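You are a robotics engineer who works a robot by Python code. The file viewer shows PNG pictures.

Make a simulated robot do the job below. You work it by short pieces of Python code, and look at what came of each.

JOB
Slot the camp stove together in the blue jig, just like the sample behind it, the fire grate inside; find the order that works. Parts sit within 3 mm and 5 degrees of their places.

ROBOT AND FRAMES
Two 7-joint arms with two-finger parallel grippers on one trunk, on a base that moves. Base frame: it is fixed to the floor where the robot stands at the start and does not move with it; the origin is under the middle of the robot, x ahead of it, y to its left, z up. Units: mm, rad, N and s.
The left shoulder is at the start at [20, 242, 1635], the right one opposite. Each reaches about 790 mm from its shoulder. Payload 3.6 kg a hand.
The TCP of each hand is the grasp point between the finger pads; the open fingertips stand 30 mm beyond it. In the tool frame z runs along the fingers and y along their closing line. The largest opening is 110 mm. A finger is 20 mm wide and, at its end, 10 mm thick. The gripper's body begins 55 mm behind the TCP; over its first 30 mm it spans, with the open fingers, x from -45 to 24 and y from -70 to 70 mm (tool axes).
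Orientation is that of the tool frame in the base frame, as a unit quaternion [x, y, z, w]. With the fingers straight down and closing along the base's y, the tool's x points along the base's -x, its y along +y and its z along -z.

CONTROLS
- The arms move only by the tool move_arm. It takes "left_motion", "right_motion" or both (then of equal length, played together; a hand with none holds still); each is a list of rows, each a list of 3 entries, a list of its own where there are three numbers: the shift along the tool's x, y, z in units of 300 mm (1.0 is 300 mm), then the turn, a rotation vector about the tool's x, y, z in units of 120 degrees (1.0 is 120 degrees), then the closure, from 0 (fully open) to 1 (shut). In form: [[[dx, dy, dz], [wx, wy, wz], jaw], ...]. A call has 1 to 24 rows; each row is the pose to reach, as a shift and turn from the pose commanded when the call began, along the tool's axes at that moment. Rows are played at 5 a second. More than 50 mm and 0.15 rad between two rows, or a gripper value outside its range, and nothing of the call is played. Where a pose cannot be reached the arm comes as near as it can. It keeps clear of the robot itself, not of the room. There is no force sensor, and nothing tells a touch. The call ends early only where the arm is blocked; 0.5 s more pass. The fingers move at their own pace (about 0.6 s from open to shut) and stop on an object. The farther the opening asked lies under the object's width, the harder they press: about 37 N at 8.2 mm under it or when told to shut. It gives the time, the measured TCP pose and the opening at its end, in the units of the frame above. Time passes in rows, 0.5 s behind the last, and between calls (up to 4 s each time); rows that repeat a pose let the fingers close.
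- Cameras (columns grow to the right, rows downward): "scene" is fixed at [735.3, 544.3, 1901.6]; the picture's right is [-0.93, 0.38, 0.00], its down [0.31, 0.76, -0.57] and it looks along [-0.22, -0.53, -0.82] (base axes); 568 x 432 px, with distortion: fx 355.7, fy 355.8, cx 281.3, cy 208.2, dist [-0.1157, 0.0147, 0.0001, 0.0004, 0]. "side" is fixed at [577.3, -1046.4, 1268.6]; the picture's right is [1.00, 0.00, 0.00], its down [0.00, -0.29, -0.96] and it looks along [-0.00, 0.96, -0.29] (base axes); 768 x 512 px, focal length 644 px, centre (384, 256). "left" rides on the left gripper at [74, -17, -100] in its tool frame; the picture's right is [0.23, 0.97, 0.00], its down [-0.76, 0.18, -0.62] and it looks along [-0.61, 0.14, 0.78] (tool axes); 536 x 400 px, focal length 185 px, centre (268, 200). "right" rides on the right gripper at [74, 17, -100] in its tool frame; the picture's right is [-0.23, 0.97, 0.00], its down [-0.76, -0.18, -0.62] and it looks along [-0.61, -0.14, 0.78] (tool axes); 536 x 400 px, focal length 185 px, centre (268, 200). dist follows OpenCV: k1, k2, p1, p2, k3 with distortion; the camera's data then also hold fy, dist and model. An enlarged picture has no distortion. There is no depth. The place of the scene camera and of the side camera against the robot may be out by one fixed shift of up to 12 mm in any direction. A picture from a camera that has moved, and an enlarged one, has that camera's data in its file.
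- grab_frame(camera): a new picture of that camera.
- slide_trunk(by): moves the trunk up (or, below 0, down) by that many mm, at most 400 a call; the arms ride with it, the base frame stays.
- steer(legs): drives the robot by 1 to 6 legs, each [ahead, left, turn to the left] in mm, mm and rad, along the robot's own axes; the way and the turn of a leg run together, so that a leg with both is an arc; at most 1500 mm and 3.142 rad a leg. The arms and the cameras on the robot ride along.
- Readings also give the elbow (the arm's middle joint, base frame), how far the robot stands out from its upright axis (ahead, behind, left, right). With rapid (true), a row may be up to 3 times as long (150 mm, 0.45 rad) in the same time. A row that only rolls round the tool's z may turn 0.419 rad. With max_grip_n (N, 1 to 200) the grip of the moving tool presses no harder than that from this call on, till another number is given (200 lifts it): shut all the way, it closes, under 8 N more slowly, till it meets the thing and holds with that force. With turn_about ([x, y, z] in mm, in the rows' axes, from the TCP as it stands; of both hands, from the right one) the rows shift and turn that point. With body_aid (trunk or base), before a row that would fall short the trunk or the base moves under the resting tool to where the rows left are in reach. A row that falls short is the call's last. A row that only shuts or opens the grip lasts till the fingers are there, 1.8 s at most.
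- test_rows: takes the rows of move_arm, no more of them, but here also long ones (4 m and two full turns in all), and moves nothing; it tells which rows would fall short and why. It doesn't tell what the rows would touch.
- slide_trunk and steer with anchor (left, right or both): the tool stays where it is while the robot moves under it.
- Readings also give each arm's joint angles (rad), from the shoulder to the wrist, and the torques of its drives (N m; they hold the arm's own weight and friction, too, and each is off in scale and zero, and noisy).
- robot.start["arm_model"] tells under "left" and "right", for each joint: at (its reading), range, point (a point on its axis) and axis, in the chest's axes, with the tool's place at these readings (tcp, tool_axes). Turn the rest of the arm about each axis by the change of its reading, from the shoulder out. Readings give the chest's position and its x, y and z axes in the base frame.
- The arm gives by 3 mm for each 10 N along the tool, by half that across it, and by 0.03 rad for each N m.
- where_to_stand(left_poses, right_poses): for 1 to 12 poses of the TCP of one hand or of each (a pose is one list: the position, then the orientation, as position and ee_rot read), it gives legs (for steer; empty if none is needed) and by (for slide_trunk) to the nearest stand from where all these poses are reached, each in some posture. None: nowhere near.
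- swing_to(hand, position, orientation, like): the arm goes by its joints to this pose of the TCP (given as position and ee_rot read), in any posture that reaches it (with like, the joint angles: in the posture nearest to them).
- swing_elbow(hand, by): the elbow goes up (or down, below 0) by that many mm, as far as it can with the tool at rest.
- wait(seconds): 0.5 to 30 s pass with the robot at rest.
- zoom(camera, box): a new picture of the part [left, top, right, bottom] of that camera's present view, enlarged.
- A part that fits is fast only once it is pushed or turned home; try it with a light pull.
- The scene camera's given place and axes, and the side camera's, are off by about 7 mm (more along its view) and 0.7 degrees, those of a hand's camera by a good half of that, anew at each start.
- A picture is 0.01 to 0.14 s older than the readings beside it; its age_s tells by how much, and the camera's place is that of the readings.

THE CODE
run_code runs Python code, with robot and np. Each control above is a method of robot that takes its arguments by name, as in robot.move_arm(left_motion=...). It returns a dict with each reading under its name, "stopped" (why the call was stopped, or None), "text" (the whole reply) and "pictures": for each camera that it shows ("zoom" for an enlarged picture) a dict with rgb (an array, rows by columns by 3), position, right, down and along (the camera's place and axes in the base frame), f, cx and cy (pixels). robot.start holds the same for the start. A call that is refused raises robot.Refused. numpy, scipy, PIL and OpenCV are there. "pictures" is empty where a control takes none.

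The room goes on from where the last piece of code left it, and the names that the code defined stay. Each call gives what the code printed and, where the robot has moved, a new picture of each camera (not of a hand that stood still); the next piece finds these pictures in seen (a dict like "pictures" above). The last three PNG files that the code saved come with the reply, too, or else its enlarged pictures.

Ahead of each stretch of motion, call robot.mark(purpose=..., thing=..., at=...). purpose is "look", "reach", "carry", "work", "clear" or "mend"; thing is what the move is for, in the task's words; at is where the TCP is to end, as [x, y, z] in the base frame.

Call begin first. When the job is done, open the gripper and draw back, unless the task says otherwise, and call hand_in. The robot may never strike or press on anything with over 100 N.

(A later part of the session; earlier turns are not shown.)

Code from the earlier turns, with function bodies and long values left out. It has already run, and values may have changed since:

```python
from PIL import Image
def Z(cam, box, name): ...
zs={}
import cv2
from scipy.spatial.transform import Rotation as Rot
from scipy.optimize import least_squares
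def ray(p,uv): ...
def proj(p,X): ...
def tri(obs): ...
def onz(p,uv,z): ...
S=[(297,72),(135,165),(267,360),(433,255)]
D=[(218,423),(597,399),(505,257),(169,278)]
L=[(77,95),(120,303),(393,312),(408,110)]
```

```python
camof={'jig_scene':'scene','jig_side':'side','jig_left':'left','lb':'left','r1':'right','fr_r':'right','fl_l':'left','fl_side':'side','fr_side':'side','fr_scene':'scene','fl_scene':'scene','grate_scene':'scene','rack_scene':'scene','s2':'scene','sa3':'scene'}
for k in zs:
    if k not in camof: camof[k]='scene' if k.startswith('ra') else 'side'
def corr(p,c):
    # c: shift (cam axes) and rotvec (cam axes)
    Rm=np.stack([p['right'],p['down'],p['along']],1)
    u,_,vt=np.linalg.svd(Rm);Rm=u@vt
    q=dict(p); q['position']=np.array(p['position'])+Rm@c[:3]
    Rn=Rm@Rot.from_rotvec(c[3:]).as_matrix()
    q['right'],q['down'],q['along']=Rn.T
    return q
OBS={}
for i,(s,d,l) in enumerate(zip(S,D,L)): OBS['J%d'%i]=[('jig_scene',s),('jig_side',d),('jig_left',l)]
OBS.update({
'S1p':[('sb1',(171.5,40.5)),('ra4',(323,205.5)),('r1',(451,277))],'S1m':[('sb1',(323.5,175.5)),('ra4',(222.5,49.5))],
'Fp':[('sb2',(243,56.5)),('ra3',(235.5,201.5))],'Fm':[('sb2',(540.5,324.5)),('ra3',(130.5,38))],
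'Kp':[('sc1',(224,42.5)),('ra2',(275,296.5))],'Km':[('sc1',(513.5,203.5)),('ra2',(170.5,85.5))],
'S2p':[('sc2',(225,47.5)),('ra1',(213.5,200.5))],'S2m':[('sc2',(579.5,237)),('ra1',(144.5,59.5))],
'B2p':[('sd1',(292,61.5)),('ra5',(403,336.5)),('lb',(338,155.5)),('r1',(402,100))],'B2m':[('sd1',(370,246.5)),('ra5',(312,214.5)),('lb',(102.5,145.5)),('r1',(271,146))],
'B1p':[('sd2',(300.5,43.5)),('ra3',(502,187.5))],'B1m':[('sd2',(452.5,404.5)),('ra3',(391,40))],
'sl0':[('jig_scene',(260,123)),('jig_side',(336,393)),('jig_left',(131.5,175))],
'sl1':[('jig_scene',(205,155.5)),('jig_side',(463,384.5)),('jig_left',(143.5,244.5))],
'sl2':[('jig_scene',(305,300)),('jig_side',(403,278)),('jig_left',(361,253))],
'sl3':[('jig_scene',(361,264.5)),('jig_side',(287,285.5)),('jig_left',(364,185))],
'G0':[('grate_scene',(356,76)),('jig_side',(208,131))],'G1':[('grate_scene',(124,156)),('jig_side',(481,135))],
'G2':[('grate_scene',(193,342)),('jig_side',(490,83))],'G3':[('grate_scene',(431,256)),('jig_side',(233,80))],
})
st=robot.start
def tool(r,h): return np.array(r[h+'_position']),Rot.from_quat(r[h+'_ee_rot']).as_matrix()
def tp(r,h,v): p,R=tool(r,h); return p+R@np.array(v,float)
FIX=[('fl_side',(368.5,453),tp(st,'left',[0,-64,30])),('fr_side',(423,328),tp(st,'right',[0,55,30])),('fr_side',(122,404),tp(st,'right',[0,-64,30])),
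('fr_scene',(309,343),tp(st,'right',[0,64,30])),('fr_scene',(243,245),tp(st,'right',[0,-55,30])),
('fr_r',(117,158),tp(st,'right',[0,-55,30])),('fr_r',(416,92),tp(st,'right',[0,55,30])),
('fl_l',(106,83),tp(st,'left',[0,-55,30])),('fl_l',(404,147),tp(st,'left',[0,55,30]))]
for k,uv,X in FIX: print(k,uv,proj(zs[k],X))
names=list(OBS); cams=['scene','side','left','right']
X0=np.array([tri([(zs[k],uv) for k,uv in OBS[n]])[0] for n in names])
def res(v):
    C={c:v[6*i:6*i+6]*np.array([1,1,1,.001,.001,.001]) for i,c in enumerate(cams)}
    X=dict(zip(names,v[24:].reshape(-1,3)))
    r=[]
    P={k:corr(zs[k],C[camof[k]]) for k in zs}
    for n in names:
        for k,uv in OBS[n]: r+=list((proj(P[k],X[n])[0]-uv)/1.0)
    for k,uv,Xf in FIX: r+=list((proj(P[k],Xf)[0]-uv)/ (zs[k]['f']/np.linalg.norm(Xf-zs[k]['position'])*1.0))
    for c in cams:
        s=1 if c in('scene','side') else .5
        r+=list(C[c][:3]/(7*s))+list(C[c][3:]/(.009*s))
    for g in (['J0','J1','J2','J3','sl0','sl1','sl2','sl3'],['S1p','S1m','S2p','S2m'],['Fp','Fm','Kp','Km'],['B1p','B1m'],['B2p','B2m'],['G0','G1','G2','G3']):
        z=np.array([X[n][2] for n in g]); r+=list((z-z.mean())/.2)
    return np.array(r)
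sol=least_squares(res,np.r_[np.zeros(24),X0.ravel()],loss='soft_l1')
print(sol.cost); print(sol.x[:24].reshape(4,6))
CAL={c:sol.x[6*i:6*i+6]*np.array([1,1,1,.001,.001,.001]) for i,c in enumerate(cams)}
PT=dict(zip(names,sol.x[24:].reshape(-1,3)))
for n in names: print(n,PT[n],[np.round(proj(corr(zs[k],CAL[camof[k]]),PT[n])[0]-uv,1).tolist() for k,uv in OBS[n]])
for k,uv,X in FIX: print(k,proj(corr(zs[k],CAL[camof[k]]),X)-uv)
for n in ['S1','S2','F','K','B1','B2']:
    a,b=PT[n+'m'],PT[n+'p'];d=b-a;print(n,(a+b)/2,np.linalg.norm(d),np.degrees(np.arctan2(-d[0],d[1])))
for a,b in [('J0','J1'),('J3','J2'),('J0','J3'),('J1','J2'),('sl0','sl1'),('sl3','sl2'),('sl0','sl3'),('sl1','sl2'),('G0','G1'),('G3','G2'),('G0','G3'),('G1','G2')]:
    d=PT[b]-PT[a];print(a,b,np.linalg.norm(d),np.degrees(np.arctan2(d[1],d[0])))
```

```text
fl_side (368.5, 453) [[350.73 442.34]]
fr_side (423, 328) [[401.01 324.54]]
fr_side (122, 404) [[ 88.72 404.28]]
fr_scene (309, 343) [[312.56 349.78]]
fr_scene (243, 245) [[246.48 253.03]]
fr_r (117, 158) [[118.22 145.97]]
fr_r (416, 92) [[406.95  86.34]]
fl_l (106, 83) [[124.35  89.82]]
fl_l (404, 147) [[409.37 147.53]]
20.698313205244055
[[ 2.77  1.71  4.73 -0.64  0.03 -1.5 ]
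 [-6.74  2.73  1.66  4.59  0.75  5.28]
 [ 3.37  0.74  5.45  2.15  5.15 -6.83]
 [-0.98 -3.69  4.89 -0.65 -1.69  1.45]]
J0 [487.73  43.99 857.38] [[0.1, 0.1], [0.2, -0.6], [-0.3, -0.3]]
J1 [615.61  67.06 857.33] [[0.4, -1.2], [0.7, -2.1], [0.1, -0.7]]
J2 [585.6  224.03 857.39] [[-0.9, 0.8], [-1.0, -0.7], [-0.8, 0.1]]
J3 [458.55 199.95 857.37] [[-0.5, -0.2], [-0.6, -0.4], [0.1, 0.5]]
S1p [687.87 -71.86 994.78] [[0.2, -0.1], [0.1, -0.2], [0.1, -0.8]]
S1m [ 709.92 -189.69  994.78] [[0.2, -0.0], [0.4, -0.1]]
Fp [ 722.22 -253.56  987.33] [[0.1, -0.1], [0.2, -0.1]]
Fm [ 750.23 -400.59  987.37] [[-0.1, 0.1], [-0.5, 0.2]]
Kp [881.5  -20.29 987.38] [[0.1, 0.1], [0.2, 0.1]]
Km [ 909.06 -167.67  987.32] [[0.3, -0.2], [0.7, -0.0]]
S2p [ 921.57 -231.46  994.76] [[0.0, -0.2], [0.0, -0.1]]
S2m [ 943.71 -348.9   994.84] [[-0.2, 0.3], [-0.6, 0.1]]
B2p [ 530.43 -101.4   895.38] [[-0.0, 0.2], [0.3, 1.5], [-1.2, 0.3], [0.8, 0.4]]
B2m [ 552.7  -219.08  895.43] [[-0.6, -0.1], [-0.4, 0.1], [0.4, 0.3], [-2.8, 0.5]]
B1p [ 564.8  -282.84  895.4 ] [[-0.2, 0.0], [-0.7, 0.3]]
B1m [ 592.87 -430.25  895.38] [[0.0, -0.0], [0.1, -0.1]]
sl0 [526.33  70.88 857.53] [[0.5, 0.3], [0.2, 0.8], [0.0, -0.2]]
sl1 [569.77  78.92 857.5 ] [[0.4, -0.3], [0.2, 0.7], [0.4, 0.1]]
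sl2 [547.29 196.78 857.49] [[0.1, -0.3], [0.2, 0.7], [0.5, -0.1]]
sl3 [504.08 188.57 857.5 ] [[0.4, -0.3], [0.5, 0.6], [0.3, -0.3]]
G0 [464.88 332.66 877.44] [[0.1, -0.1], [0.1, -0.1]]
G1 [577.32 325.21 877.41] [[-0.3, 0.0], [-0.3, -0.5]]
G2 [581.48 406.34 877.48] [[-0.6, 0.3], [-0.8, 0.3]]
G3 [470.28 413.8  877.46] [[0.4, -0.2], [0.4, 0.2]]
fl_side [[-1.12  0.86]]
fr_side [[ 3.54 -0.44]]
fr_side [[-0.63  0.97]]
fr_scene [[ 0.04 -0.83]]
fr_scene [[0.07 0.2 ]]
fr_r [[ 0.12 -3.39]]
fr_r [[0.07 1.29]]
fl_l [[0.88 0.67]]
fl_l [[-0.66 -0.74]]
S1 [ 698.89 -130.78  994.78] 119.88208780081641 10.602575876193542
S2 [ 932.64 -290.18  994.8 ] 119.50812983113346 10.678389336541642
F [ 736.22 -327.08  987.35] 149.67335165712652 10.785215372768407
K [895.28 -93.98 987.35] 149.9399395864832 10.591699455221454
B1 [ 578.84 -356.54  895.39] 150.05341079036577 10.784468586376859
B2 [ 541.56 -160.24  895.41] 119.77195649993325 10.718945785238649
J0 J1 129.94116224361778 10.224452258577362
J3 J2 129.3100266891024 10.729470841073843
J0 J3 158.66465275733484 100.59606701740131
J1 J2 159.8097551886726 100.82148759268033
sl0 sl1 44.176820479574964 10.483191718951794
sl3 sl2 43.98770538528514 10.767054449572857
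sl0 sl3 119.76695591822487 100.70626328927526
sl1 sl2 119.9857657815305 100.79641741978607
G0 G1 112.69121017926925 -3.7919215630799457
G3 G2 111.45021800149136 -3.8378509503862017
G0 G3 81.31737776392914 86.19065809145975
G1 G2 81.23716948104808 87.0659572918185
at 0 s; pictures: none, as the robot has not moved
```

```python
def PZ(k): return corr(zs[k],CAL[camof[k]])
yaw=np.radians(10.7); U=np.array([np.cos(yaw),np.sin(yaw),0]);V=np.array([-np.sin(yaw),np.cos(yaw),0]);W=np.array([0,0,1.])
def onplane(p,uv,X0,n):
    o,d=ray(p,uv);return o+d*((X0-o)@n)/(d@n)
CEN={n:(PT[n+'m']+PT[n+'p'])/2 for n in ['S1','S2','F','K','B1','B2']}
def pl(n,k,uvs,off=-2):
    for uv in uvs:
        X=onplane(PZ(k),uv,CEN[n]+U*off,U); print(n,k,uv,'v=%.1f z=%.1f (%.1f)'%((X-CEN[n])@V,X[2],X[2]-CEN[n][2]))
pl('S2','sc2',[(216,48),(243,63),(246,75),(216,342),(227,349),(267,74),(261,85),(369,128),(372,140),(368,186),(381,193),(394,142),(508,205),(511,218),(535,219),(527,230),(570,238)])
pl('F','sb2',[(235,57),(362,173),(361,230),(371,239),(379,186),(530,325),(242,354),(249,361),(324,338)])
pl('F','sb3',[(468,66),(478,76),(404,158),(285,14)])
pl('K','sc1',[(220,280),(227,284),(444,431),(453,437),(343,159),(352,165)])
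pl('B1','sd2',[(292,44),(357,198),(364,217),(442,405),(362,280)])
pl('B1','sd3',[(412,88),(415,268)])
pl('B2','sd1',[(320,200),(323,210),(367,393)])
O=np.mean([PT['sl%d'%i] for i in range(4)],0);print('O',O)
def uvw(X): d=np.array(X)-O; return np.stack([d@U,d@V,d@W],-1)
for k,uvs in [('jig_left',[(124,158),(134,159),(139,192),(128,191),(359,169),(370,169),(369,201),(358,201)]),('jig_scene',[(246,123),(270,113),(274,122),(250,133)])]:
    for uv in uvs: print(k,uv,uvw(onz(PZ(k),uv,O[2])))
# sample
SM={'loBm':[('sa3',(145,97)),('sa1',(507,99))],'loBp':[('sa3',(354,363)),('sa1',(220,44))],'upf':[('sa3',(367,124)),('sa1',(202,80))],'upb':[('sa3',(117,334)),('sa1',(510,61))],
'Fm':[('sa3',(248,40)),('sa1',(313,162))],'Fp':[('sa3',(457,292)),('sa1',(95,111))],'Km':[('sa3',(64,186)),('sa1',(613,147))],'Smf':[('sa3',(296,41)),('sa1',(384,166))]}
for n,o in SM.items():
    X,e=tri([(PZ(k),uv) for k,uv in o]);print(n,uvw(X),e)
for n in CEN: print(n,uvw(CEN[n]))
```

```text
S2 sc2 (216, 48) v=60.0 z=994.6 (-0.1)
S2 sc2 (243, 63) v=49.6 z=994.6 (-0.2)
S2 sc2 (246, 75) v=48.0 z=992.3 (-2.5)
S2 sc2 (216, 342) v=47.2 z=929.6 (-65.2)
S2 sc2 (227, 349) v=42.9 z=929.6 (-65.2)
S2 sc2 (267, 74) v=40.6 z=995.0 (0.2)
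S2 sc2 (261, 85) v=42.3 z=991.9 (-2.9)
S2 sc2 (369, 128) v=4.2 z=995.2 (0.4)
S2 sc2 (372, 140) v=2.7 z=993.0 (-1.8)
S2 sc2 (368, 186) v=2.1 z=983.1 (-11.7)
S2 sc2 (381, 193) v=-2.4 z=983.1 (-11.7)
S2 sc2 (394, 142) v=-4.3 z=995.1 (0.3)
S2 sc2 (508, 205) v=-41.1 z=994.7 (-0.1)
S2 sc2 (511, 218) v=-42.5 z=992.5 (-2.3)
S2 sc2 (535, 219) v=-49.3 z=994.9 (0.1)
S2 sc2 (527, 230) v=-47.5 z=991.9 (-2.9)
S2 sc2 (570, 238) v=-59.7 z=994.8 (0.0)
F sb2 (235, 57) v=74.7 z=987.4 (0.0)
F sb2 (362, 173) v=3.4 z=987.3 (-0.0)
F sb2 (361, 230) v=2.2 z=975.6 (-11.8)
F sb2 (371, 239) v=-2.9 z=975.7 (-11.7)
F sb2 (379, 186) v=-5.2 z=987.8 (0.5)
F sb2 (530, 325) v=-75.1 z=987.6 (0.2)
F sb2 (242, 354) v=61.9 z=923.0 (-64.4)
F sb2 (249, 361) v=57.7 z=923.2 (-64.2)
F sb2 (324, 338) v=17.6 z=945.6 (-41.7)
F sb3 (468, 66) v=-58.0 z=922.8 (-64.6)
F sb3 (478, 76) v=-62.5 z=923.0 (-64.3)
F sb3 (404, 158) v=-32.4 z=889.6 (-97.7)
F sb3 (285, 14) v=31.8 z=889.6 (-97.8)
K sc1 (220, 280) v=62.0 z=923.0 (-64.4)
K sc1 (227, 284) v=57.9 z=923.2 (-64.2)
K sc1 (444, 431) v=-58.0 z=923.2 (-64.2)
K sc1 (453, 437) v=-62.3 z=923.2 (-64.1)
K sc1 (343, 159) v=2.3 z=975.6 (-11.8)
K sc1 (352, 165) v=-2.5 z=975.4 (-12.0)
B1 sd2 (292, 44) v=74.6 z=895.6 (0.3)
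B1 sd2 (357, 198) v=2.5 z=896.3 (0.9)
B1 sd2 (364, 217) v=-4.5 z=895.9 (0.5)
B1 sd2 (442, 405) v=-75.8 z=896.0 (0.6)
B1 sd2 (362, 280) v=-2.4 z=880.8 (-14.6)
B1 sd3 (412, 88) v=-75.8 z=895.8 (0.4)
B1 sd3 (415, 268) v=-79.0 z=860.6 (-34.8)
B2 sd1 (320, 200) v=2.0 z=881.0 (-14.4)
B2 sd1 (323, 210) v=-2.7 z=880.3 (-15.1)
B2 sd1 (367, 393) v=-66.2 z=861.2 (-34.2)
O [536.87 133.79 857.5 ]
jig_left (124, 158) [-31.69 -62.12   0.  ]
jig_left (134, 159) [-31.37 -57.16   0.  ]
jig_left (139, 192) [-11.82 -57.59   0.  ]
jig_left (128, 191) [-12.15 -63.23   0.  ]
jig_left (359, 169) [-31.24  56.84   0.  ]
jig_left (370, 169) [-31.52  62.46   0.  ]
jig_left (369, 201) [-12.25  62.73   0.  ]
jig_left (358, 201) [-11.96  56.94   0.  ]
jig_scene (246, 123) [-13.87 -65.4    0.  ]
jig_scene (270, 113) [-31.8  -62.88   0.  ]
jig_scene (274, 122) [-30.36 -55.71   0.  ]
jig_scene (250, 133) [-12.09 -57.62   0.  ]
loBm [385.43 -53.25 237.96] [0.22 0.22]
loBp [353.49  92.9  238.03] [0.75 0.75]
upf [311.4    7.95 238.12] [0.47 0.47]
upb [428.54  31.88 237.39] [0.82 0.82]
Fm [331.95 -56.25 223.16] [9.89 9.89]
Fp [307.79  83.82 217.97] [2.69 2.69]
Km [428.8  -43.45 220.45] [0.68 0.68]
Smf [333.33 -57.76 217.37] [10.2 10.2]
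S1 [ 110.09 -290.05  137.28]
S2 [ 310.17 -490.08  137.29]
F [ 110.32 -489.87  129.85]
K [ 309.89 -290.36  129.85]
B1 [ -49.8  -489.6    37.88]
B2 [ -49.98 -289.79   37.9 ]
at 0 s; pictures: none, as the robot has not moved
```

```python
def Rpsi(deg):
    return Rot.from_euler('z',deg,degrees=True)*Rot.from_quat([0,1,0,0])
def pose(p,deg): return [float(x) for x in p]+[float(x) for x in Rpsi(deg).as_quat()]
def J(u,v,w): return O+U*u+V*v+W*w
for k,uv in [('sd3',(75,478)),('sd3',(768,392)),('sd3',(0,300)),('sd3',(289,404)),('sc3',(687,482))]:
    print(k,uv,uvw(onz(PZ(k),uv,849.4)))
print('robot',uvw([0,0,0]))
for psi in (100.7,-79.3):
    poses=[pose(CEN[n]+W*dz,psi) for n,dz in [('S1',-8),('S2',-8),('S2',60),('K',-8),('K',150),('F',-8),('B1',5),('B2',5)]]
    poses+=[pose(J(0,60,122),10.7),pose(J(0,-60,122),10.7),pose(J(45,0,270),psi),pose(J(-45,0,122),psi)]
    r=robot.where_to_stand(right_poses=poses); print(psi,r['text'])
    r=robot.where_to_stand(right_poses=poses,left_poses=[pose([521,369,910],-3.8),pose(J(0,0,60),100.7),pose(J(0,0,60),-79.3)]); print(psi,r['text'])
```

```text
sd3 (75, 478) [-118.77 -601.66   -8.1 ]
sd3 (768, 392) [   5.01 -601.38   -8.1 ]
sd3 (0, 300) [-125.35 -547.14   -8.1 ]
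sd3 (289, 404) [ -78.91 -588.35   -8.1 ]
sc3 (687, 482) [ 340.84 -588.94   -8.1 ]
robot [-552.37  -31.79 -857.5 ]
100.7 legs: [[225.0, -150.0, 0.0], [0.0, 0.0, 1.047]]
by: -300.0
100.7 legs: None
by: None
-79.3 legs: [[225.0, -150.0, 0.0], [0.0, 0.0, 1.047]]
by: -300.0
-79.3 legs: None
by: None
at 0 s; pictures: scene, side
```

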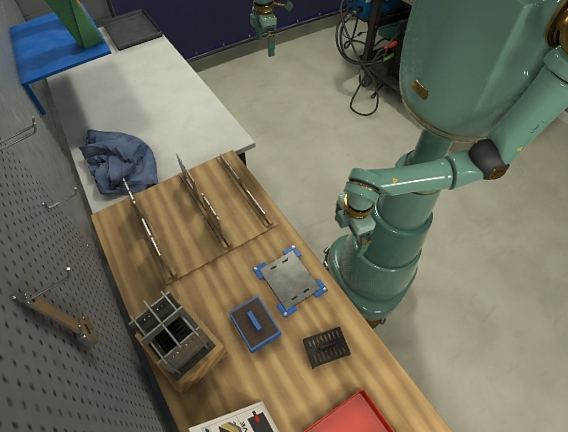

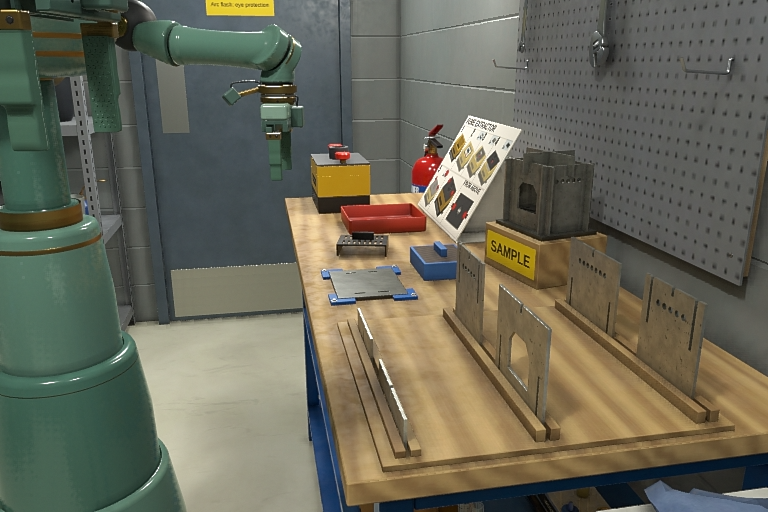

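```python
AM=st['arm_model']
def fk(h,q):
    m=AM[h];T=np.eye(4);pts=[]
    for i in range(7):
        a=np.array(m['axis'][i]);a/=np.linalg.norm(a);p=np.array(m['point'][i])
        pts.append(T[:3,:3]@p+T[:3,3])
        R=Rot.from_rotvec(a*(q[i]-m['at'][i])).as_matrix();Ti=np.eye(4);Ti[:3,:3]=R;Ti[:3,3]=p-R@p;T=T@Ti
    return T[:3,:3]@np.array(m['tcp'])+T[:3,3],T[:3,:3]@np.array(m['tool_axes']).T,np.array(pts)
def ik(h,stand,p,psi,q0,wq=3.):
    x,y,hd,cz=stand;Rb=Rot.from_euler('z',hd).as_matrix()
    pc=Rb.T@(np.array(p)-[x,y,cz]);Rc=Rb.T@Rpsi(psi).as_matrix()
    rg=np.array(AM[h]['range'])
    def f(q):
        P,R,_=fk(h,q);return np.r_[P-pc,300*Rot.from_matrix(R@Rc.T).as_rotvec(),wq*(q-q0)]
    s=least_squares(f,np.clip(q0,rg[:,0]+.051,rg[:,1]-.051),bounds=(rg[:,0]+.05,rg[:,1]-.05))
    P,R,pts=fk(h,s.x)
    return s.x,np.linalg.norm(s.fun[:6]),Rb@pts[3]+[x,y,cz]
for (cu,cv,h,cz) in [(-425,-200,55,1330),(-425,-230,60,1330),(-425,-260,70,1330)]:
    c=J(cu,cv,0);stand=(c[0],c[1],np.radians(h+10.7),cz);print('stand',stand)
    for pk in (100.7,-79.3):
        q=np.array(AM['right']['at'])
        for n,p,psi in [('S1up',CEN['S1']+W*60,pk),('S1',CEN['S1']-W*8,pk),('j+',J(0,60,122),10.7),('S2',CEN['S2']-W*8,pk),('S2up',CEN['S2']+W*150,pk),('j-',J(0,-60,122),10.7),('K',CEN['K']-W*8,pk),('jKup',J(45,0,270),pk),('jK',J(45,0,122),pk),('F',CEN['F']-W*8,pk),('jFup',J(-45,0,270),pk),('jF',J(-45,0,122),pk),('B1',CEN['B1']+W*10,pk),('B2',CEN['B2']+W*10,pk)]:
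            q,e,el=ik('right',stand,p,psi,q);print(pk,n,q,'%.1f'%e,uvw(el))
zs['gr_side']=Z('side',[298,205,426,290],'a1.png');camof['gr_side']='side'
zs['gr_left']=Z('left',[300,160,389,227],'a2.png');camof['gr_left']='left'
```

```text
stand (np.float64(156.38908843533437), np.float64(-141.6410573799336), np.float64(1.1466813185602747), 1330)
100.7 S1up [ 0.32  1.93 -0.91  2.14  1.87 -1.07  0.03] 0.1 [  23.56 -503.56  562.19]
100.7 S1 [ 0.26  1.76 -0.98  2.05  1.66 -1.    0.08] 0.0 [  42.36 -495.45  511.56]
100.7 j+ [ 1.08  0.64 -1.37  1.56  1.73 -1.77  2.41] 0.2 [  55.13 -221.43  352.42]
100.7 S2 [ 0.82  1.56 -1.57  0.83  2.47 -1.22 -1.16] 0.3 [  52.64 -482.31  451.42]
100.7 S2up [ 0.82  1.8  -1.11  1.02  2.37 -1.7  -0.85] 0.1 [  24.42 -519.39  512.7 ]
100.7 j- [ 0.92  1.   -1.31  1.99  1.67 -1.73  2.47] 0.2 [  76.72 -334.79  361.64]
100.7 K [ 0.71  1.31 -0.99  1.03  1.96 -1.48 -0.52] 0.2 [  71.62 -426.26  404.37]
100.7 jKup [ 1.4   0.93 -1.39  1.82  2.15 -2.01  0.94] 0.1 [  93.63 -284.82  442.6 ]
100.7 jK [ 1.09  0.86 -1.42  1.68  1.74 -1.67  0.72] 0.0 [  78.17 -280.93  373.09]
100.7 F [ 1.3   2.16 -2.04  1.88  1.77 -1.01 -0.63] 0.1 [ -77.43 -602.02  501.26]
100.7 jFup [ 1.97  0.75 -2.11  2.04  2.14 -1.44  0.98] 0.1 [  76.38 -245.09  554.9 ]
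100.7 jF [ 1.61  0.68 -2.17  1.89  1.73 -1.2   0.97] 0.0 [  77.13 -211.77  466.95]
100.7 B1 [ 1.12  2.06 -2.51  2.17  0.66 -0.51  0.2 ] 0.1 [ -57.   -589.98  509.15]
100.7 B2 [ 1.23  1.49 -2.35  2.34  0.87 -1.04  0.9 ] 0.1 [  58.82 -468.83  437.71]
-79.3 S1up [-0.24  2.21 -0.65  2.14  1.99 -0.6   2.95] 0.3 [  33.99 -421.02  633.96]
-79.3 S1 [-0.73  2.29 -0.5   2.05  1.88 -0.2   2.95] 0.2 [  69.17 -339.33  601.58]
-79.3 j+ [-1.1   2.52  0.54  1.89  1.96 -0.78  2.15] 87.7 [  64.11 -219.89  568.8 ]
-79.3 S2 [-1.1   1.59  0.31  0.83  2.51 -1.2   1.96] 0.3 [  54.23 -480.03  454.85]
-79.3 S2up [-1.03  1.37  1.25  1.02  2.08 -2.09  2.5 ] 0.1 [  24.13 -522.07  447.03]
-79.3 j- [ 0.24  0.5  -0.3   1.99  1.76 -2.71  2.62] 0.1 [ -46.11 -326.93  209.52]
-79.3 K [ 0.33  0.92  0.16  1.03  1.45 -2.04  2.69] 0.1 [  40.14 -395.66  307.82]
-79.3 jKup [ 2.05  0.71 -2.52  1.47  2.65 -1.18  2.95] 112.5 [  71.63 -241.61  567.37]
-79.3 jK [ 1.71  0.62 -2.52  1.36  2.49 -0.89  2.95] 83.3 [  73.18 -202.54  487.18]
-79.3 F [ 1.3   2.16 -2.04  1.88  1.77 -1.01  2.51] 0.1 [ -77.98 -602.36  500.62]
-79.3 jFup [ 2.08  0.63 -2.52  1.65  2.7  -1.03  2.95] 151.0 [  61.68 -223.48  579.14]
-79.3 jF [ 1.71  0.56 -2.52  1.5   2.52 -0.77  2.95] 123.8 [  65.6  -185.69  487.3 ]
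-79.3 B1 [ 1.29  2.23 -2.52  2.17  1.   -0.66  2.95] 9.8 [-108.41 -615.56  498.82]
-79.3 B2 [ 2.01  2.52 -2.52  2.34  1.41 -1.53  2.95] 93.9 [-175.22 -607.17  348.55]
stand (np.float64(161.95908689690168), np.float64(-171.11944127624207), np.float64(1.233947781159991), 1330)
100.7 S1up [ 0.35  1.98 -0.99  2.18  1.85 -1.01  0.08] 0.1 [  39.84 -499.22  574.31]
100.7 S1 [ 0.3   1.81 -1.07  2.08  1.63 -0.93  0.15] 0.0 [  61.27 -488.97  523.72]
100.7 j+ [ 1.11  0.69 -1.41  1.54  1.75 -1.72  2.42] 0.2 [  63.45 -218.01  362.63]
100.7 S2 [ 1.28  1.68 -2.04  0.95  2.42 -1.17 -1.1 ] 0.4 [  58.74 -500.87  462.74]
100.7 S2up [ 1.17  1.89 -1.38  1.12  2.31 -1.75 -0.76] 0.1 [  26.67 -540.91  505.55]
100.7 j- [ 1.1   1.05 -1.53  1.98  1.67 -1.58  2.49] 0.2 [  96.19 -321.38  391.25]
100.7 K [ 0.9   1.43 -1.36  1.1   2.07 -1.33 -0.51] 0.2 [  88.36 -432.78  432.01]
100.7 jKup [ 1.56  0.98 -1.6   1.81  2.15 -1.86  0.89] 0.1 [ 103.16 -283.35  470.68]
100.7 jK [ 1.25  0.9  -1.65  1.66  1.78 -1.51  0.72] 0.0 [  92.87 -270.28  403.73]
100.7 F [ 1.33  2.25 -2.08  1.94  1.72 -1.01 -0.56] 0.1 [ -69.97 -614.58  500.63]
100.7 jFup [ 1.97  0.79 -2.12  2.01  2.15 -1.46  1.01] 0.1 [  83.14 -242.79  551.89]
100.7 jF [ 1.61  0.72 -2.17  1.87  1.75 -1.19  0.99] 0.0 [  81.31 -209.04  467.3 ]
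100.7 B1 [ 0.96  1.96 -2.52  2.21  0.26 -0.49  0.74] 0.3 [   0.04 -566.34  512.54]
100.7 B2 [ 1.18  1.48 -2.32  2.35  0.85 -1.05  1.02] 0.1 [  80.11 -455.85  436.13]
-79.3 S1up [-0.25  2.27 -0.73  2.18  2.   -0.49  2.95] 0.3 [  45.67 -400.82  646.84]
-79.3 S1 [-0.76  2.34 -0.57  2.08  1.91 -0.08  2.95] 0.2 [  76.86 -313.68  605.86]
-79.3 j+ [-1.1   2.52  0.5   1.85  2.   -0.76  2.16] 79.5 [  64.47 -207.74  568.13]
-79.3 S2 [-0.24  1.7  -0.88  0.94  2.81 -1.01  1.83] 0.5 [  75.62 -470.11  487.3 ]
-79.3 S2up [ 0.21  2.02 -1.12  1.12  2.81 -1.31  2.  ] 0.0 [  41.58 -489.29  585.21]
-79.3 j- [ 0.79  1.01 -1.15  1.98  1.67 -1.79  2.51] 0.1 [  81.88 -335.22  349.32]
-79.3 K [ 0.68  1.41 -1.09  1.1   2.03 -1.38  2.65] 0.0 [  86.05 -435.87  423.86]
-79.3 jKup [ 2.03  0.76 -2.52  1.42  2.66 -1.19  2.95] 120.7 [  80.41 -240.18  558.53]
-79.3 jK [ 1.7   0.67 -2.52  1.33  2.51 -0.89  2.95] 87.3 [  78.09 -202.11  482.7 ]
-79.3 F [ 1.24  2.22 -2.06  1.94  1.73 -0.94  2.56] 0.1 [ -59.99 -607.86  513.88]
-79.3 jFup [ 2.05  0.68 -2.52  1.6   2.7  -1.04  2.95] 159.1 [  70.69 -221.98  568.14]
-79.3 jF [ 1.69  0.61 -2.52  1.47  2.54 -0.77  2.95] 127.0 [  69.11 -184.21  482.21]
-79.3 B1 [ 1.34  2.36 -2.52  2.23  1.05 -0.75  2.95] 21.9 [-109.97 -630.9   498.01]
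-79.3 B2 [ 1.96  2.52 -2.52  2.32  1.4  -1.44  2.95] 100.6 [-143.5  -618.72  358.58]
stand (np.float64(167.529085358469), np.float64(-200.59782517255053), np.float64(1.408480706359424), 1330)
100.7 S1up [ 0.45  2.13 -1.26  2.24  1.81 -0.83  0.06] 0.1 [  51.66 -470.73  605.49]
100.7 S1 [ 0.42  1.94 -1.36  2.14  1.56 -0.74  0.19] 0.0 [  80.97 -455.42  554.98]
100.7 j+ [ 1.2   0.87 -1.55  1.61  1.78 -1.57  2.45] 0.2 [  86.7  -204.47  392.07]
100.7 S2 [ 1.99  2.09 -2.16  1.04  1.95 -1.52 -0.88] 0.3 [  35.82 -528.48  403.59]
100.7 S2up [ 1.63  2.11 -1.56  1.2   2.17 -1.98 -0.61] 0.1 [  27.03 -548.65  464.94]
100.7 j- [ 1.23  1.21 -1.73  2.04  1.64 -1.43  2.54] 0.2 [ 117.   -300.61  422.75]
100.7 K [ 1.29  1.64 -1.92  1.21  2.16 -1.17 -0.55] 0.3 [ 103.95 -428.13  461.63]
100.7 jKup [ 1.87  1.14 -1.99  1.88  2.15 -1.68  0.86] 0.1 [ 116.39 -276.52  507.01]
100.7 jK [ 1.52  1.05 -2.03  1.74  1.81 -1.27  0.73] 0.0 [ 110.99 -244.96  451.29]
100.7 F [ 0.12  2.07 -1.81  1.97  0.74  0.15  0.3 ] 0.3 [  71.77 -442.68  594.72]
100.7 jFup [ 1.08  0.99 -1.01  2.07 -2.57  2.29  2.95] 0.4 [ 100.72 -241.69  395.08]
100.7 jF [ 0.62  0.87 -0.89  1.93 -2.81  2.02  2.95] 0.0 [  67.3  -266.68  305.62]
100.7 B1 [-0.22  1.68 -1.77  2.22 -0.51 -0.77  2.  ] 0.4 [ 101.4  -435.52  478.86]
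100.7 B2 [ 0.16  1.57 -1.4   2.39  0.71 -1.02  1.2 ] 0.2 [ 104.95 -421.64  443.81]
-79.3 S1up [-0.39  2.43 -0.96  2.24  2.81 -0.13  2.07] 0.2 [  51.45 -307.85  670.12]
-79.3 S1 [-0.65  2.27 -0.8   2.14  2.78  0.04  2.03] 0.0 [  89.13 -289.44  607.96]
-79.3 j+ [-1.1   2.52  0.38  1.78  2.08 -0.7   2.16] 44.4 [  55.34 -154.96  565.85]
-79.3 S2 [ 0.76  1.81 -1.94  1.04  2.81 -0.94  1.8 ] 0.7 [  85.1  -468.81  500.96]
-79.3 S2up [ 0.54  2.14 -1.52  1.2   2.81 -1.26  1.98] 0.0 [  46.33 -486.62  596.34]
-79.3 j- [ 0.93  1.21 -1.37  2.04  1.65 -1.57  2.55] 0.1 [ 111.92 -313.83  394.93]
-79.3 K [ 0.86  1.63 -1.53  1.21  2.2  -1.13  2.57] 0.1 [ 105.58 -423.87  467.6 ]
-79.3 jKup [ 2.03  0.95 -2.52  1.39  2.62 -1.23  2.95] 141.7 [ 101.37 -233.17  537.5 ]
-79.3 jK [ 1.69  0.87 -2.52  1.35  2.49 -0.88  2.95] 98.6 [  95.43 -198.06  476.05]
-79.3 F [ 1.14  2.36 -2.15  1.97  1.73 -0.74  2.52] 0.1 [ -33.61 -585.31  544.05]
-79.3 jFup [-0.6   2.52 -0.    2.03  2.78 -0.62  2.95] 95.8 [  37.24 -230.1   665.29]
-79.3 jF [-1.1   2.52  0.14  1.84  2.61 -0.36  2.95] 87.9 [  59.41 -159.71  563.48]
-79.3 B1 [-1.1   1.7  -0.95  2.22  2.15  0.86  1.7 ] 0.2 [ 110.04 -409.27  465.48]
-79.3 B2 [-1.1   1.99 -0.44  2.42  2.81  0.76  1.51] 36.8 [ 120.45 -315.03  501.63]
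at 0 s; pictures: a1.png, a2.png
```

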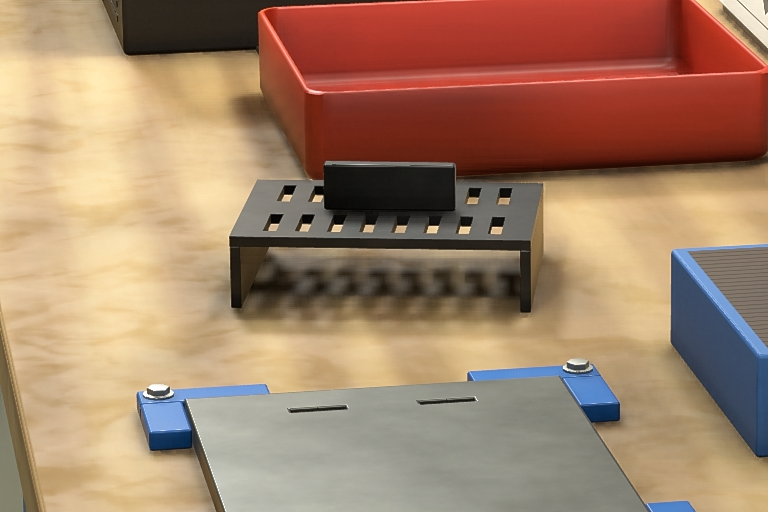

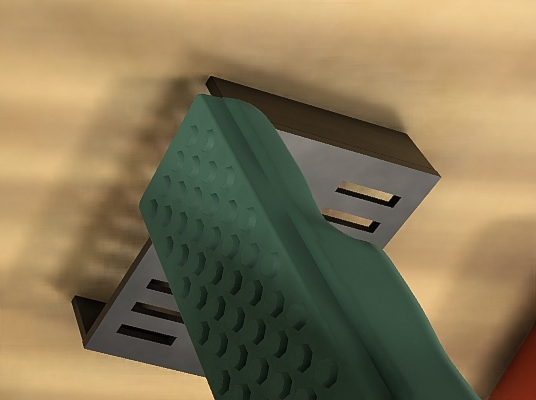

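```python
for uv in [(325,164),(456,165),(325,209),(456,210)]:
    Gc=np.mean([PT['G%d'%i] for i in range(4)],0); n=np.array([np.sin(np.radians(3.7)),np.cos(np.radians(3.7)),0])
    print(uv,onplane(PZ('gr_side'),uv,Gc-2.5*n,n))
print('Gc',Gc, onplane(PZ('gr_side'),(232,307),Gc-40.5*n,n),onplane(PZ('gr_side'),(230,237),Gc-40.5*n,n))
for cz in (1330,1300):
    q=np.array(AM['left']['at'])
    for nme,p,psi in [('start',st['left_position'],0),('gup',Gc+W*100,-3.7),('g',Gc+W*32,-3.7),('jup',J(0,0,110),-79.3),('j',J(0,0,60),-79.3),('park',[330,90,1190],-60)]:
        q,e,el=ik('left',(0,0,0,cz),p,psi,q);print(cz,nme,q,'%.1f'%e,el)
    print(ik('right',(0,0,0,cz),st['right_position'],0,np.array(AM['right']['at'])))
robot.mark(purpose='reach',thing='fire grate',at=[float(x) for x in Gc+W*32])
r=robot.slide_trunk(by=-310,anchor='both');print(r['text'])
```

```text
(325, 164) [498.71 368.6  895.73]
(456, 165) [548.3  365.39 895.92]
(325, 209) [498.37 368.62 878.09]
(456, 210) [548.13 365.4  878.31]
Gc [523.49 369.5  877.45] [464.83 332.71 850.25] [464.79 332.71 877.35]
1330 start [ 0.26 -0.35 -0.03  2.    0.82 -2.81  1.1 ] 90.7 [ 124.36  133.65 1055.46]
1330 gup [ 0.73  0.21  0.11  1.08  0.93 -2.31  0.58] 0.1 [ 243.88  309.39 1121.99]
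1330 g [ 0.71  0.25  0.01  0.87  0.82 -1.95  0.41] 0.1 [ 239.35  318.   1120.13]
1330 jup [ 0.79 -0.05 -0.33  0.99  0.98 -2.19 -0.3 ] 0.0 [ 260.66  216.3  1131.64]
1330 j [ 0.8  -0.04 -0.41  0.82  0.89 -1.93 -0.44] 0.0 [ 261.07  218.23 1131.91]
1330 park [ 1.63  0.54 -1.47  2.1   2.37 -2.04  1.21] 0.1 [ 301.83  376.63 1350.5 ]
(array([ 0.93,  1.44, -0.52,  1.55,  2.56, -2.62,  1.12]), np.float64(0.3572018245136651), array([  78.13, -549.03, 1318.51]))
1300 start [ 0.29 -0.35 -0.05  2.02  0.8  -2.81  1.1 ] 111.9 [ 130.65  133.33 1028.07]
1300 gup [ 0.76  0.18  0.16  1.14  0.98 -2.47  0.66] 0.1 [ 250.46  303.22 1097.35]
1300 g [ 0.71  0.24  0.04  0.98  0.87 -2.11  0.49] 0.0 [ 239.07  316.48 1089.3 ]
1300 jup [ 0.81 -0.06 -0.3   1.06  1.05 -2.35 -0.21] 0.0 [ 263.63  213.92 1105.63]
1300 j [ 0.79 -0.03 -0.38  0.93  0.96 -2.09 -0.35] 0.0 [ 260.74  220.36 1101.26]
1300 park [ 1.69  0.53 -1.43  2.08  2.48 -2.1   1.24] 0.1 [ 300.83  374.96 1337.91]
(array([-0.08,  1.93,  0.1 ,  1.51,  2.57, -1.96,  0.61]), np.float64(0.08860380016870716), array([  57.63, -531.93, 1411.42]))
t: 1.5
left_position: [377.7, 162.1, 1092.6]
left_ee_rot: [0.0, 1.0, 0.0, 0.0]
left_width: 110.1
left_joint angles: [0.143, -0.075, -0.171, 1.545, 0.665, -2.094, 0.888]
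left_joint torques: [7.15, -1.67, -0.76, 7.27, -0.11, 0.07, -0.04]
left_elbow: [91.7, 212.7, 1276.5]
left hand out of reach, approached as far as the arm can: row 1
right_position: [344.2, -567.3, 1242.2]
right_ee_rot: [0.0, 1.0, 0.0, -0.001]
right_width: 110.1
right_joint angles: [0.096, 1.229, -0.185, 1.487, 1.782, -1.763, 0.529]
right_joint torques: [5.37, 17.02, 8.28, 1.85, -0.14, -0.14, -0.17]
right_elbow: [58.6, -533.0, 1474.7]
trunk travel left (down, up): [-691.0, 72.0]
robot x, y, heading: [0.5, 2.4, 0.0]
stands out: [437.0, 270.0, 299.0, 637.0]
chest position: [0.9, -0.4, 1578.7]
chest axes: [[1.0, 0.0, -0.0016], [0.0, 1.0, 0.0002], [0.0016, -0.0002, 1.0]]
at 1 s; pictures: scene, side
```

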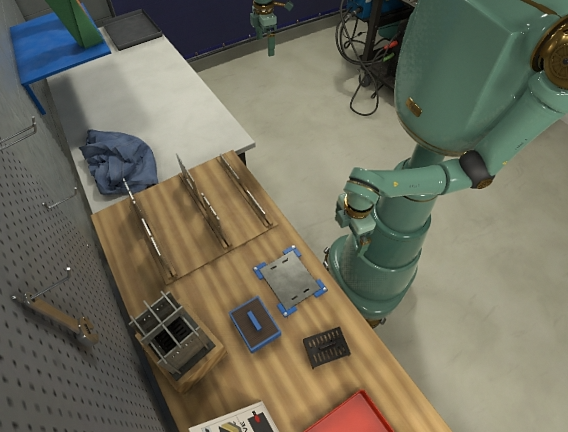

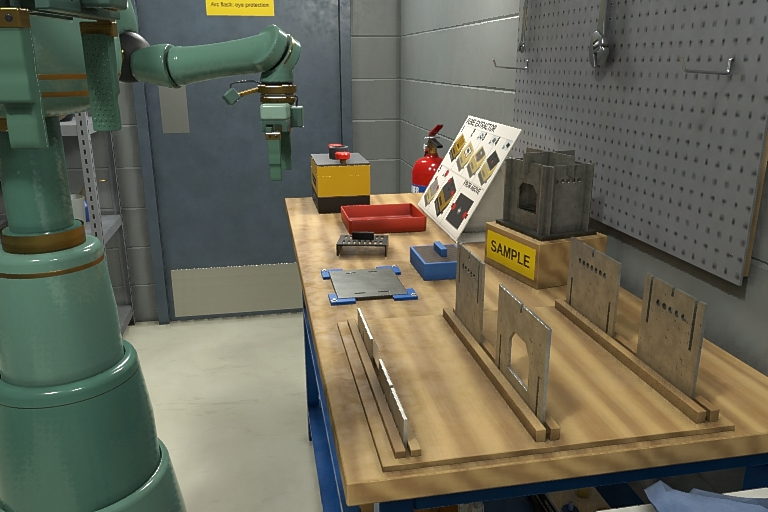

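```python
import json,pickle
CMD={}; JAW={'left':0.,'right':0.}; LAST=r
def sync(h,r=None):
    r=r or LAST
    CMD[h]=(np.array(r[h+'_position'],float),Rot.from_quat(r[h+'_ee_rot']))
sync('left');sync('right')
def jw(mm): return float(np.clip(1-mm/110.,0,1))
def plan(h,wps,step=40.,astep=.13,rnd=25.,n=None,ease=True):
    # wps: list of (pos, Rot or psi, jaw); rounded corners, eased ends
    P=[CMD[h][0]];R=[CMD[h][1]];Jw=[JAW[h]]
    for p,q,j in wps:
        P.append(np.array(p,float));R.append(R[-1] if q is None else (q if isinstance(q,Rot) else Rpsi(q)));Jw.append(Jw[-1] if j is None else j)
    rv=[(R[0].inv()*x).as_rotvec() for x in R]
    Y=np.array([np.r_[P[i],rv[i],Jw[i]] for i in range(len(P))])
    c=[max(np.linalg.norm(Y[i+1,:3]-Y[i,:3])/step,np.linalg.norm(Y[i+1,3:6]-Y[i,3:6])/astep,1e-3) for i in range(len(Y)-1)]
    s=np.r_[0,np.cumsum(c)]
    def at(x): return np.array([np.interp(x,s,Y[:,k]) for k in range(7)])
    def sm(x):
        w=min(rnd/step,x,s[-1]-x)
        return np.mean([at(x+d) for d in np.linspace(-w,w,9)],0)
    T=s[-1]
    if n is None: n=int(np.ceil(T+(1.5 if ease else 0)))
    a=min(1.5,n/2.) if ease else 1e-6
    vmax=T/(n-a)
    def S(t):
        if t<a: return vmax*t*t/(2*a)
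        if t>n-a: return T-vmax*(n-t)**2/(2*a)
        return vmax*(t-a/2)
    out=[]
    for i in range(1,n+1):
        y=sm(min(S(i),T)) if i<n else Y[-1]
        out.append((y[:3],R[0]*Rot.from_rotvec(y[3:6]),float(y[6])))
    return out
def rows(h,poses):
    p0,R0=CMD[h]
    return [[[float(x) for x in R0.inv().apply(p-p0)/300],[float(x) for x in (R0.inv()*R).as_rotvec()/np.radians(120)],float(np.clip(j,0,1))] for p,R,j in poses]
def psi_of(R):
    x=R.as_matrix()[:,0];return np.degrees(np.arctan2(-x[1],-x[0]))
def show(h,r):
    p,R=tool(r,h);R=Rot.from_matrix(R)
    print(h,'t',r['t'],'uvw',uvw(p),'meas-cmd',uvw(p)-uvw(CMD[h][0]),'rot err mrad',1000*(CMD[h][1].inv()*R).as_rotvec(),'w',r[h+'_width'],'stopped',r['stopped'])
    print('   q',r[h+'_joint angles'],'tau',r[h+'_joint torques'],'chest',r['chest position'])
    for l in r['text'].split('\n'):
        if any(k in l for k in('reach','block','short','back')): print('   !!',l)
def play(h,poses,**kw):
    global LAST
    for i in range(0,len(poses),24):
        ch=poses[i:i+24]
        r=robot.move_arm(**{h+'_motion':rows(h,ch)},**kw);LAST=r
        CMD[h]=(np.array(ch[-1][0]),ch[-1][1]);JAW[h]=ch[-1][2]
        show(h,r)
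        if r['stopped'] or 'out of reach' in r['text']:
            print(r['text']);raise RuntimeError('stopped')
    return r
def test(h,poses):
    r=robot.test_rows(**{h+'_motion':rows(h,poses[:24])});print(r['text']);return r
GY=-3.7
ps=plan('left',[([Gc[0],Gc[1],1160],GY,jw(34))])
print(len(ps));t=test('left',ps)
```

```text
9
every row is in reach
at 1 s; pictures: scene, side
```

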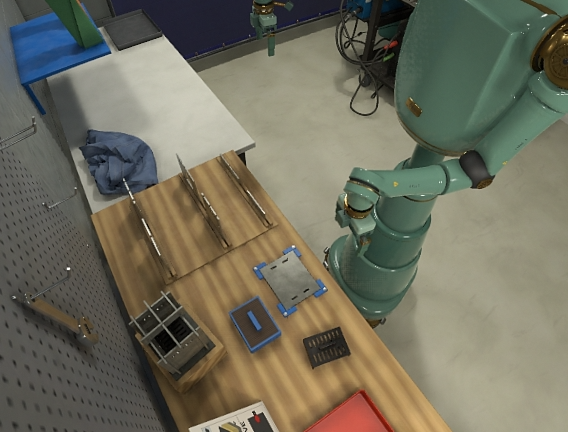

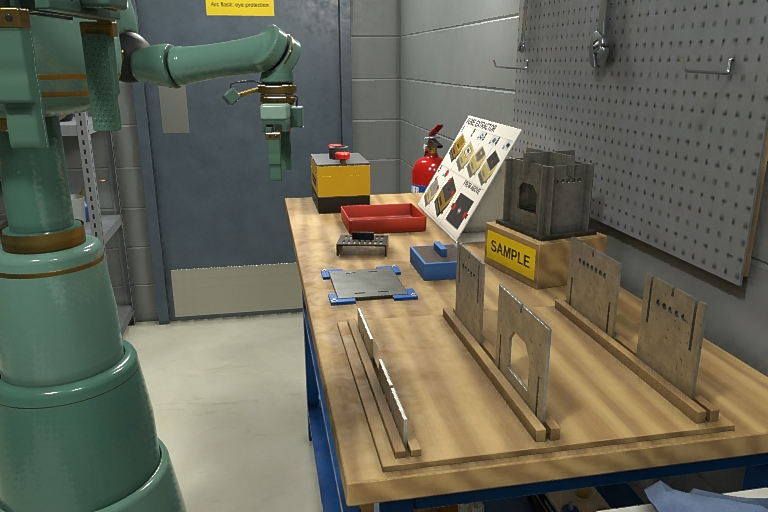

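```python
r=play('left',ps)
r=robot.slide_trunk(by=-200,anchor='right');LAST=r;print(r['text'])
def snap(cam,X,name=None,half=None,zoom=6.):
    # enlarged picture centred on the point X
    base=robot.grab_frame(camera=cam)['pictures'][cam]
    h,w=base['rgb'].shape[:2]
    q=corr(base,CAL[cam]);Xc=np.array(X,float)-q['position'];x=np.array([Xc@q['right'],Xc@q['down']])/(Xc@q['along'])
    if cam=='scene':
        r2=x@x;x=x*(1-.1157*r2+.0147*r2*r2)
    c=x*base['f']+[base['cx'],base['cy']]
    bw,bh=w/zoom,h/zoom
    l=np.clip(c[0]-bw/2,0,w-bw);t=np.clip(c[1]-bh/2,0,h-bh)
    p=robot.zoom(camera=cam,box=[float(l),float(t),float(l+bw),float(t+bh)])['pictures']['zoom'];p['cam']=cam
    if name: Image.fromarray(p['rgb']).save(name)
    return p
g1=snap('left',Gc,'a1.png',zoom=2.5);g2=snap('side',Gc+W*30,'a2.png');g3=snap('scene',Gc,'a3.png')
print({a:b for a,b in g1.items() if a!='rgb'})
```

```text
left t 3.7 uvw [ 29.76 233.24 300.7 ] meas-cmd [-0.86 -0.86 -1.8 ] rot err mrad [ 2.   -0.06 -2.6 ] w 33.9 stopped None
   q [0.705, 0.248, 0.003, 0.888, 0.829, -1.96, 0.422] tau [11.84, 2.4, 0.75, 7.39, 0.1, -0.03, 0.03] chest [0.9, -0.3, 1578.7]
t: 7.2
left_position: [523.6, 369.7, 960.7]
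left_ee_rot: [0.031, 1.0, 0.0, 0.001]
left_width: 33.9
left_joint angles: [0.695, 0.162, 0.195, 0.988, 0.695, -2.047, 0.374]
left_joint torques: [11.72, 2.19, -0.04, 7.48, -0.13, 0.06, -0.06]
left_elbow: [241.6, 299.0, 1154.3]
right_position: [345.1, -566.7, 1242.9]
right_ee_rot: [0.001, 1.0, 0.0, -0.001]
right_width: 110.1
right_joint angles: [0.145, 1.698, -0.066, 1.63, 2.344, -1.969, 0.696]
right_joint torques: [4.57, 17.62, 9.44, -1.52, -0.15, -0.16, -0.19]
right_elbow: [57.6, -551.1, 1418.4]
trunk travel left (down, up): [-491.0, 272.0]
robot x, y, heading: [0.5, 2.4, 0.0]
stands out: [578.0, 270.0, 427.0, 636.0]
chest position: [11.9, -0.3, 1376.6]
chest axes: [[0.9995, 0.0, -0.0313], [0.0, 1.0, 0.0002], [0.0313, -0.0002, 0.9995]]
{'position': array([ 448.6,  357.4, 1062.6]), 'right': array([-0.17,  0.99, -0.  ]), 'down': array([0.77, 0.13, 0.63]), 'along': array([ 0.62,  0.1 , -0.78]), 'f': 463.6, 'cx': 278.5, 'cy': 341.8, 'age_s': 0.04, 'cam': 'left'}
at 7 s; pictures: scene, left, side, a1.png, a2.png, a3.png
```

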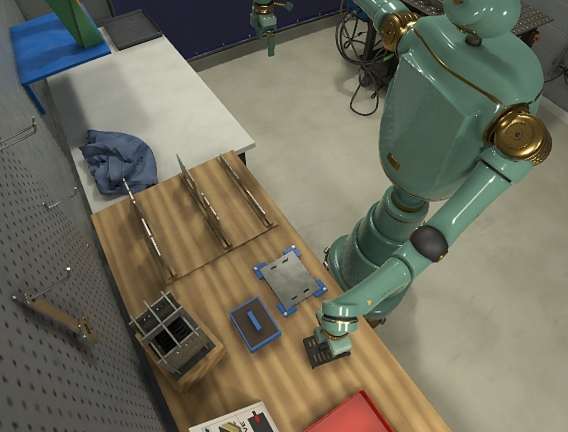

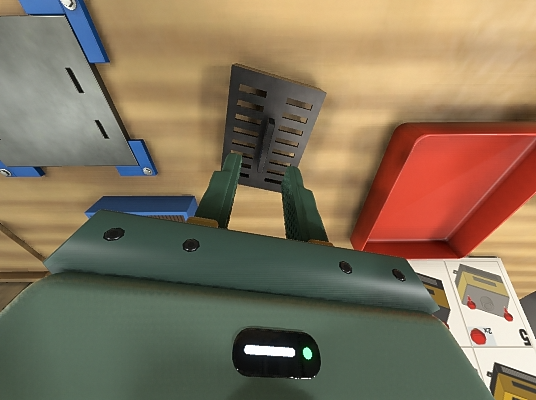

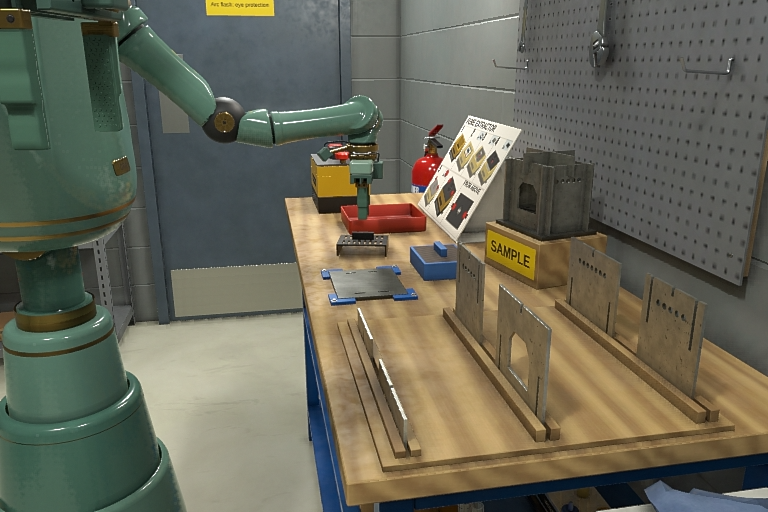

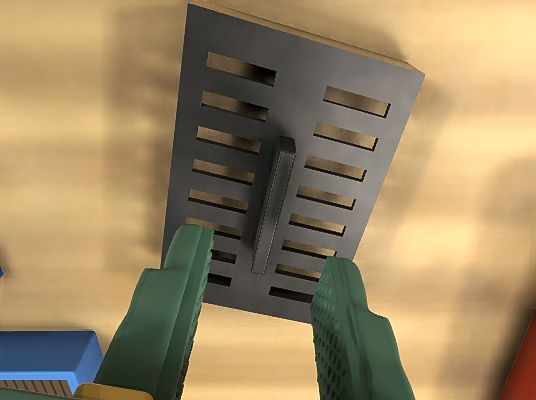

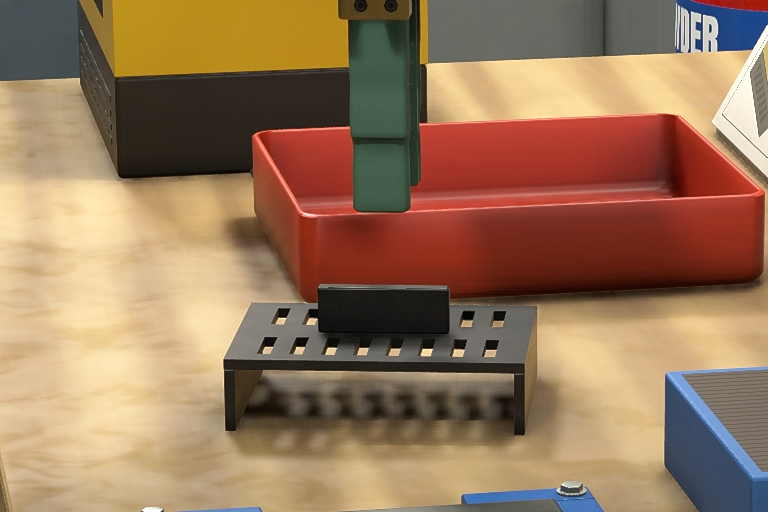

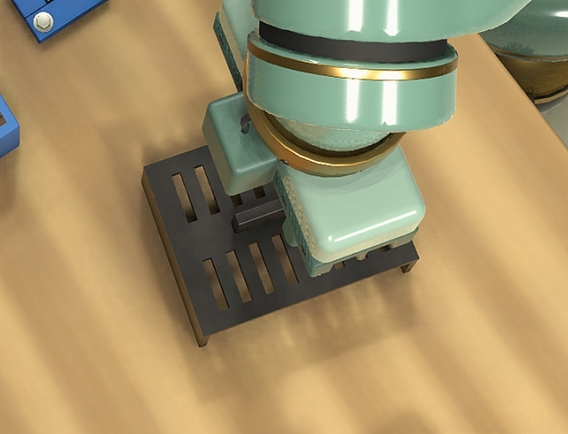

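```python
def C(p): return corr(p,CAL[p['cam']])
for uv,z in [((188,3),877.4),((425,75),877.4),((287,153),895.6),((258,273),895.6)]:
    print(uv,onz(C(g1),uv,z))
print(PT['G0'],PT['G3'])
for uv,v in [((205,247),[0,-17,30]),((320,275),[0,17,30])]:
    print(uv,proj(C(g1),tp(r,'left',v)))
print(proj(C(g2),tp(r,'left',[0,-26,30])),(383,211))
gj=snap('left',J(0,60,0),'a1.png',zoom=3)
def overlay(p,segs,name,pts=(),sc=2,col=(0,255,0)):
    im=cv2.resize(p['rgb'],None,fx=sc,fy=sc,interpolation=cv2.INTER_CUBIC)
    q=C(p) if 'cam' in p else p
    for s in segs:
        a,b=proj(q,np.array(s[:2]))*sc
        c=s[2] if len(s)>2 else col
        if np.all(np.abs([a,b])<1e5): cv2.line(im,tuple(int(round(x*16)) for x in a-.5),tuple(int(round(x*16)) for x in b-.5),c,1,cv2.LINE_AA,4)
    for X in pts:
        a=proj(q,X)[0]*sc;cv2.circle(im,tuple(int(round(x*16)) for x in a-.5),48,(255,0,0),1,cv2.LINE_AA,4)
    Image.fromarray(im).save(name)
def loop(P): return [(P[i],P[(i+1)%len(P)]) for i in range(len(P))]
def base_segs():
    s=loop([J(-65,-80,0),J(65,-80,0),J(65,80,0),J(-65,80,0)])
    for a in(-22,22):
        for b in(-60,60): s+=loop([J(a-9.7,b-2.7,0),J(a+9.7,b-2.7,0),J(a+9.7,b+2.7,0),J(a-9.7,b+2.7,0)])
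    return s
overlay(gj,base_segs(),'a1.png')
js=snap('scene',O);overlay(js,base_segs(),'a2.png')
jd=snap('side',O);overlay(jd,base_segs(),'a3.png')
```

```text
(188, 3) [464.65 334.34 877.4 ]
(425, 75) [470.55 415.48 877.4 ]
(287, 153) [498.96 372.43 895.6 ]
(258, 273) [546.88 369.59 895.6 ]
[464.88 332.66 877.44] [470.28 413.8  877.46]
(205, 247) [[211.28 254.7 ]]
(320, 275) [[317.39 277.31]]
[[377.29 212.16]] (383, 211)
at 7 s; pictures: a1.png, a2.png, a3.png
```

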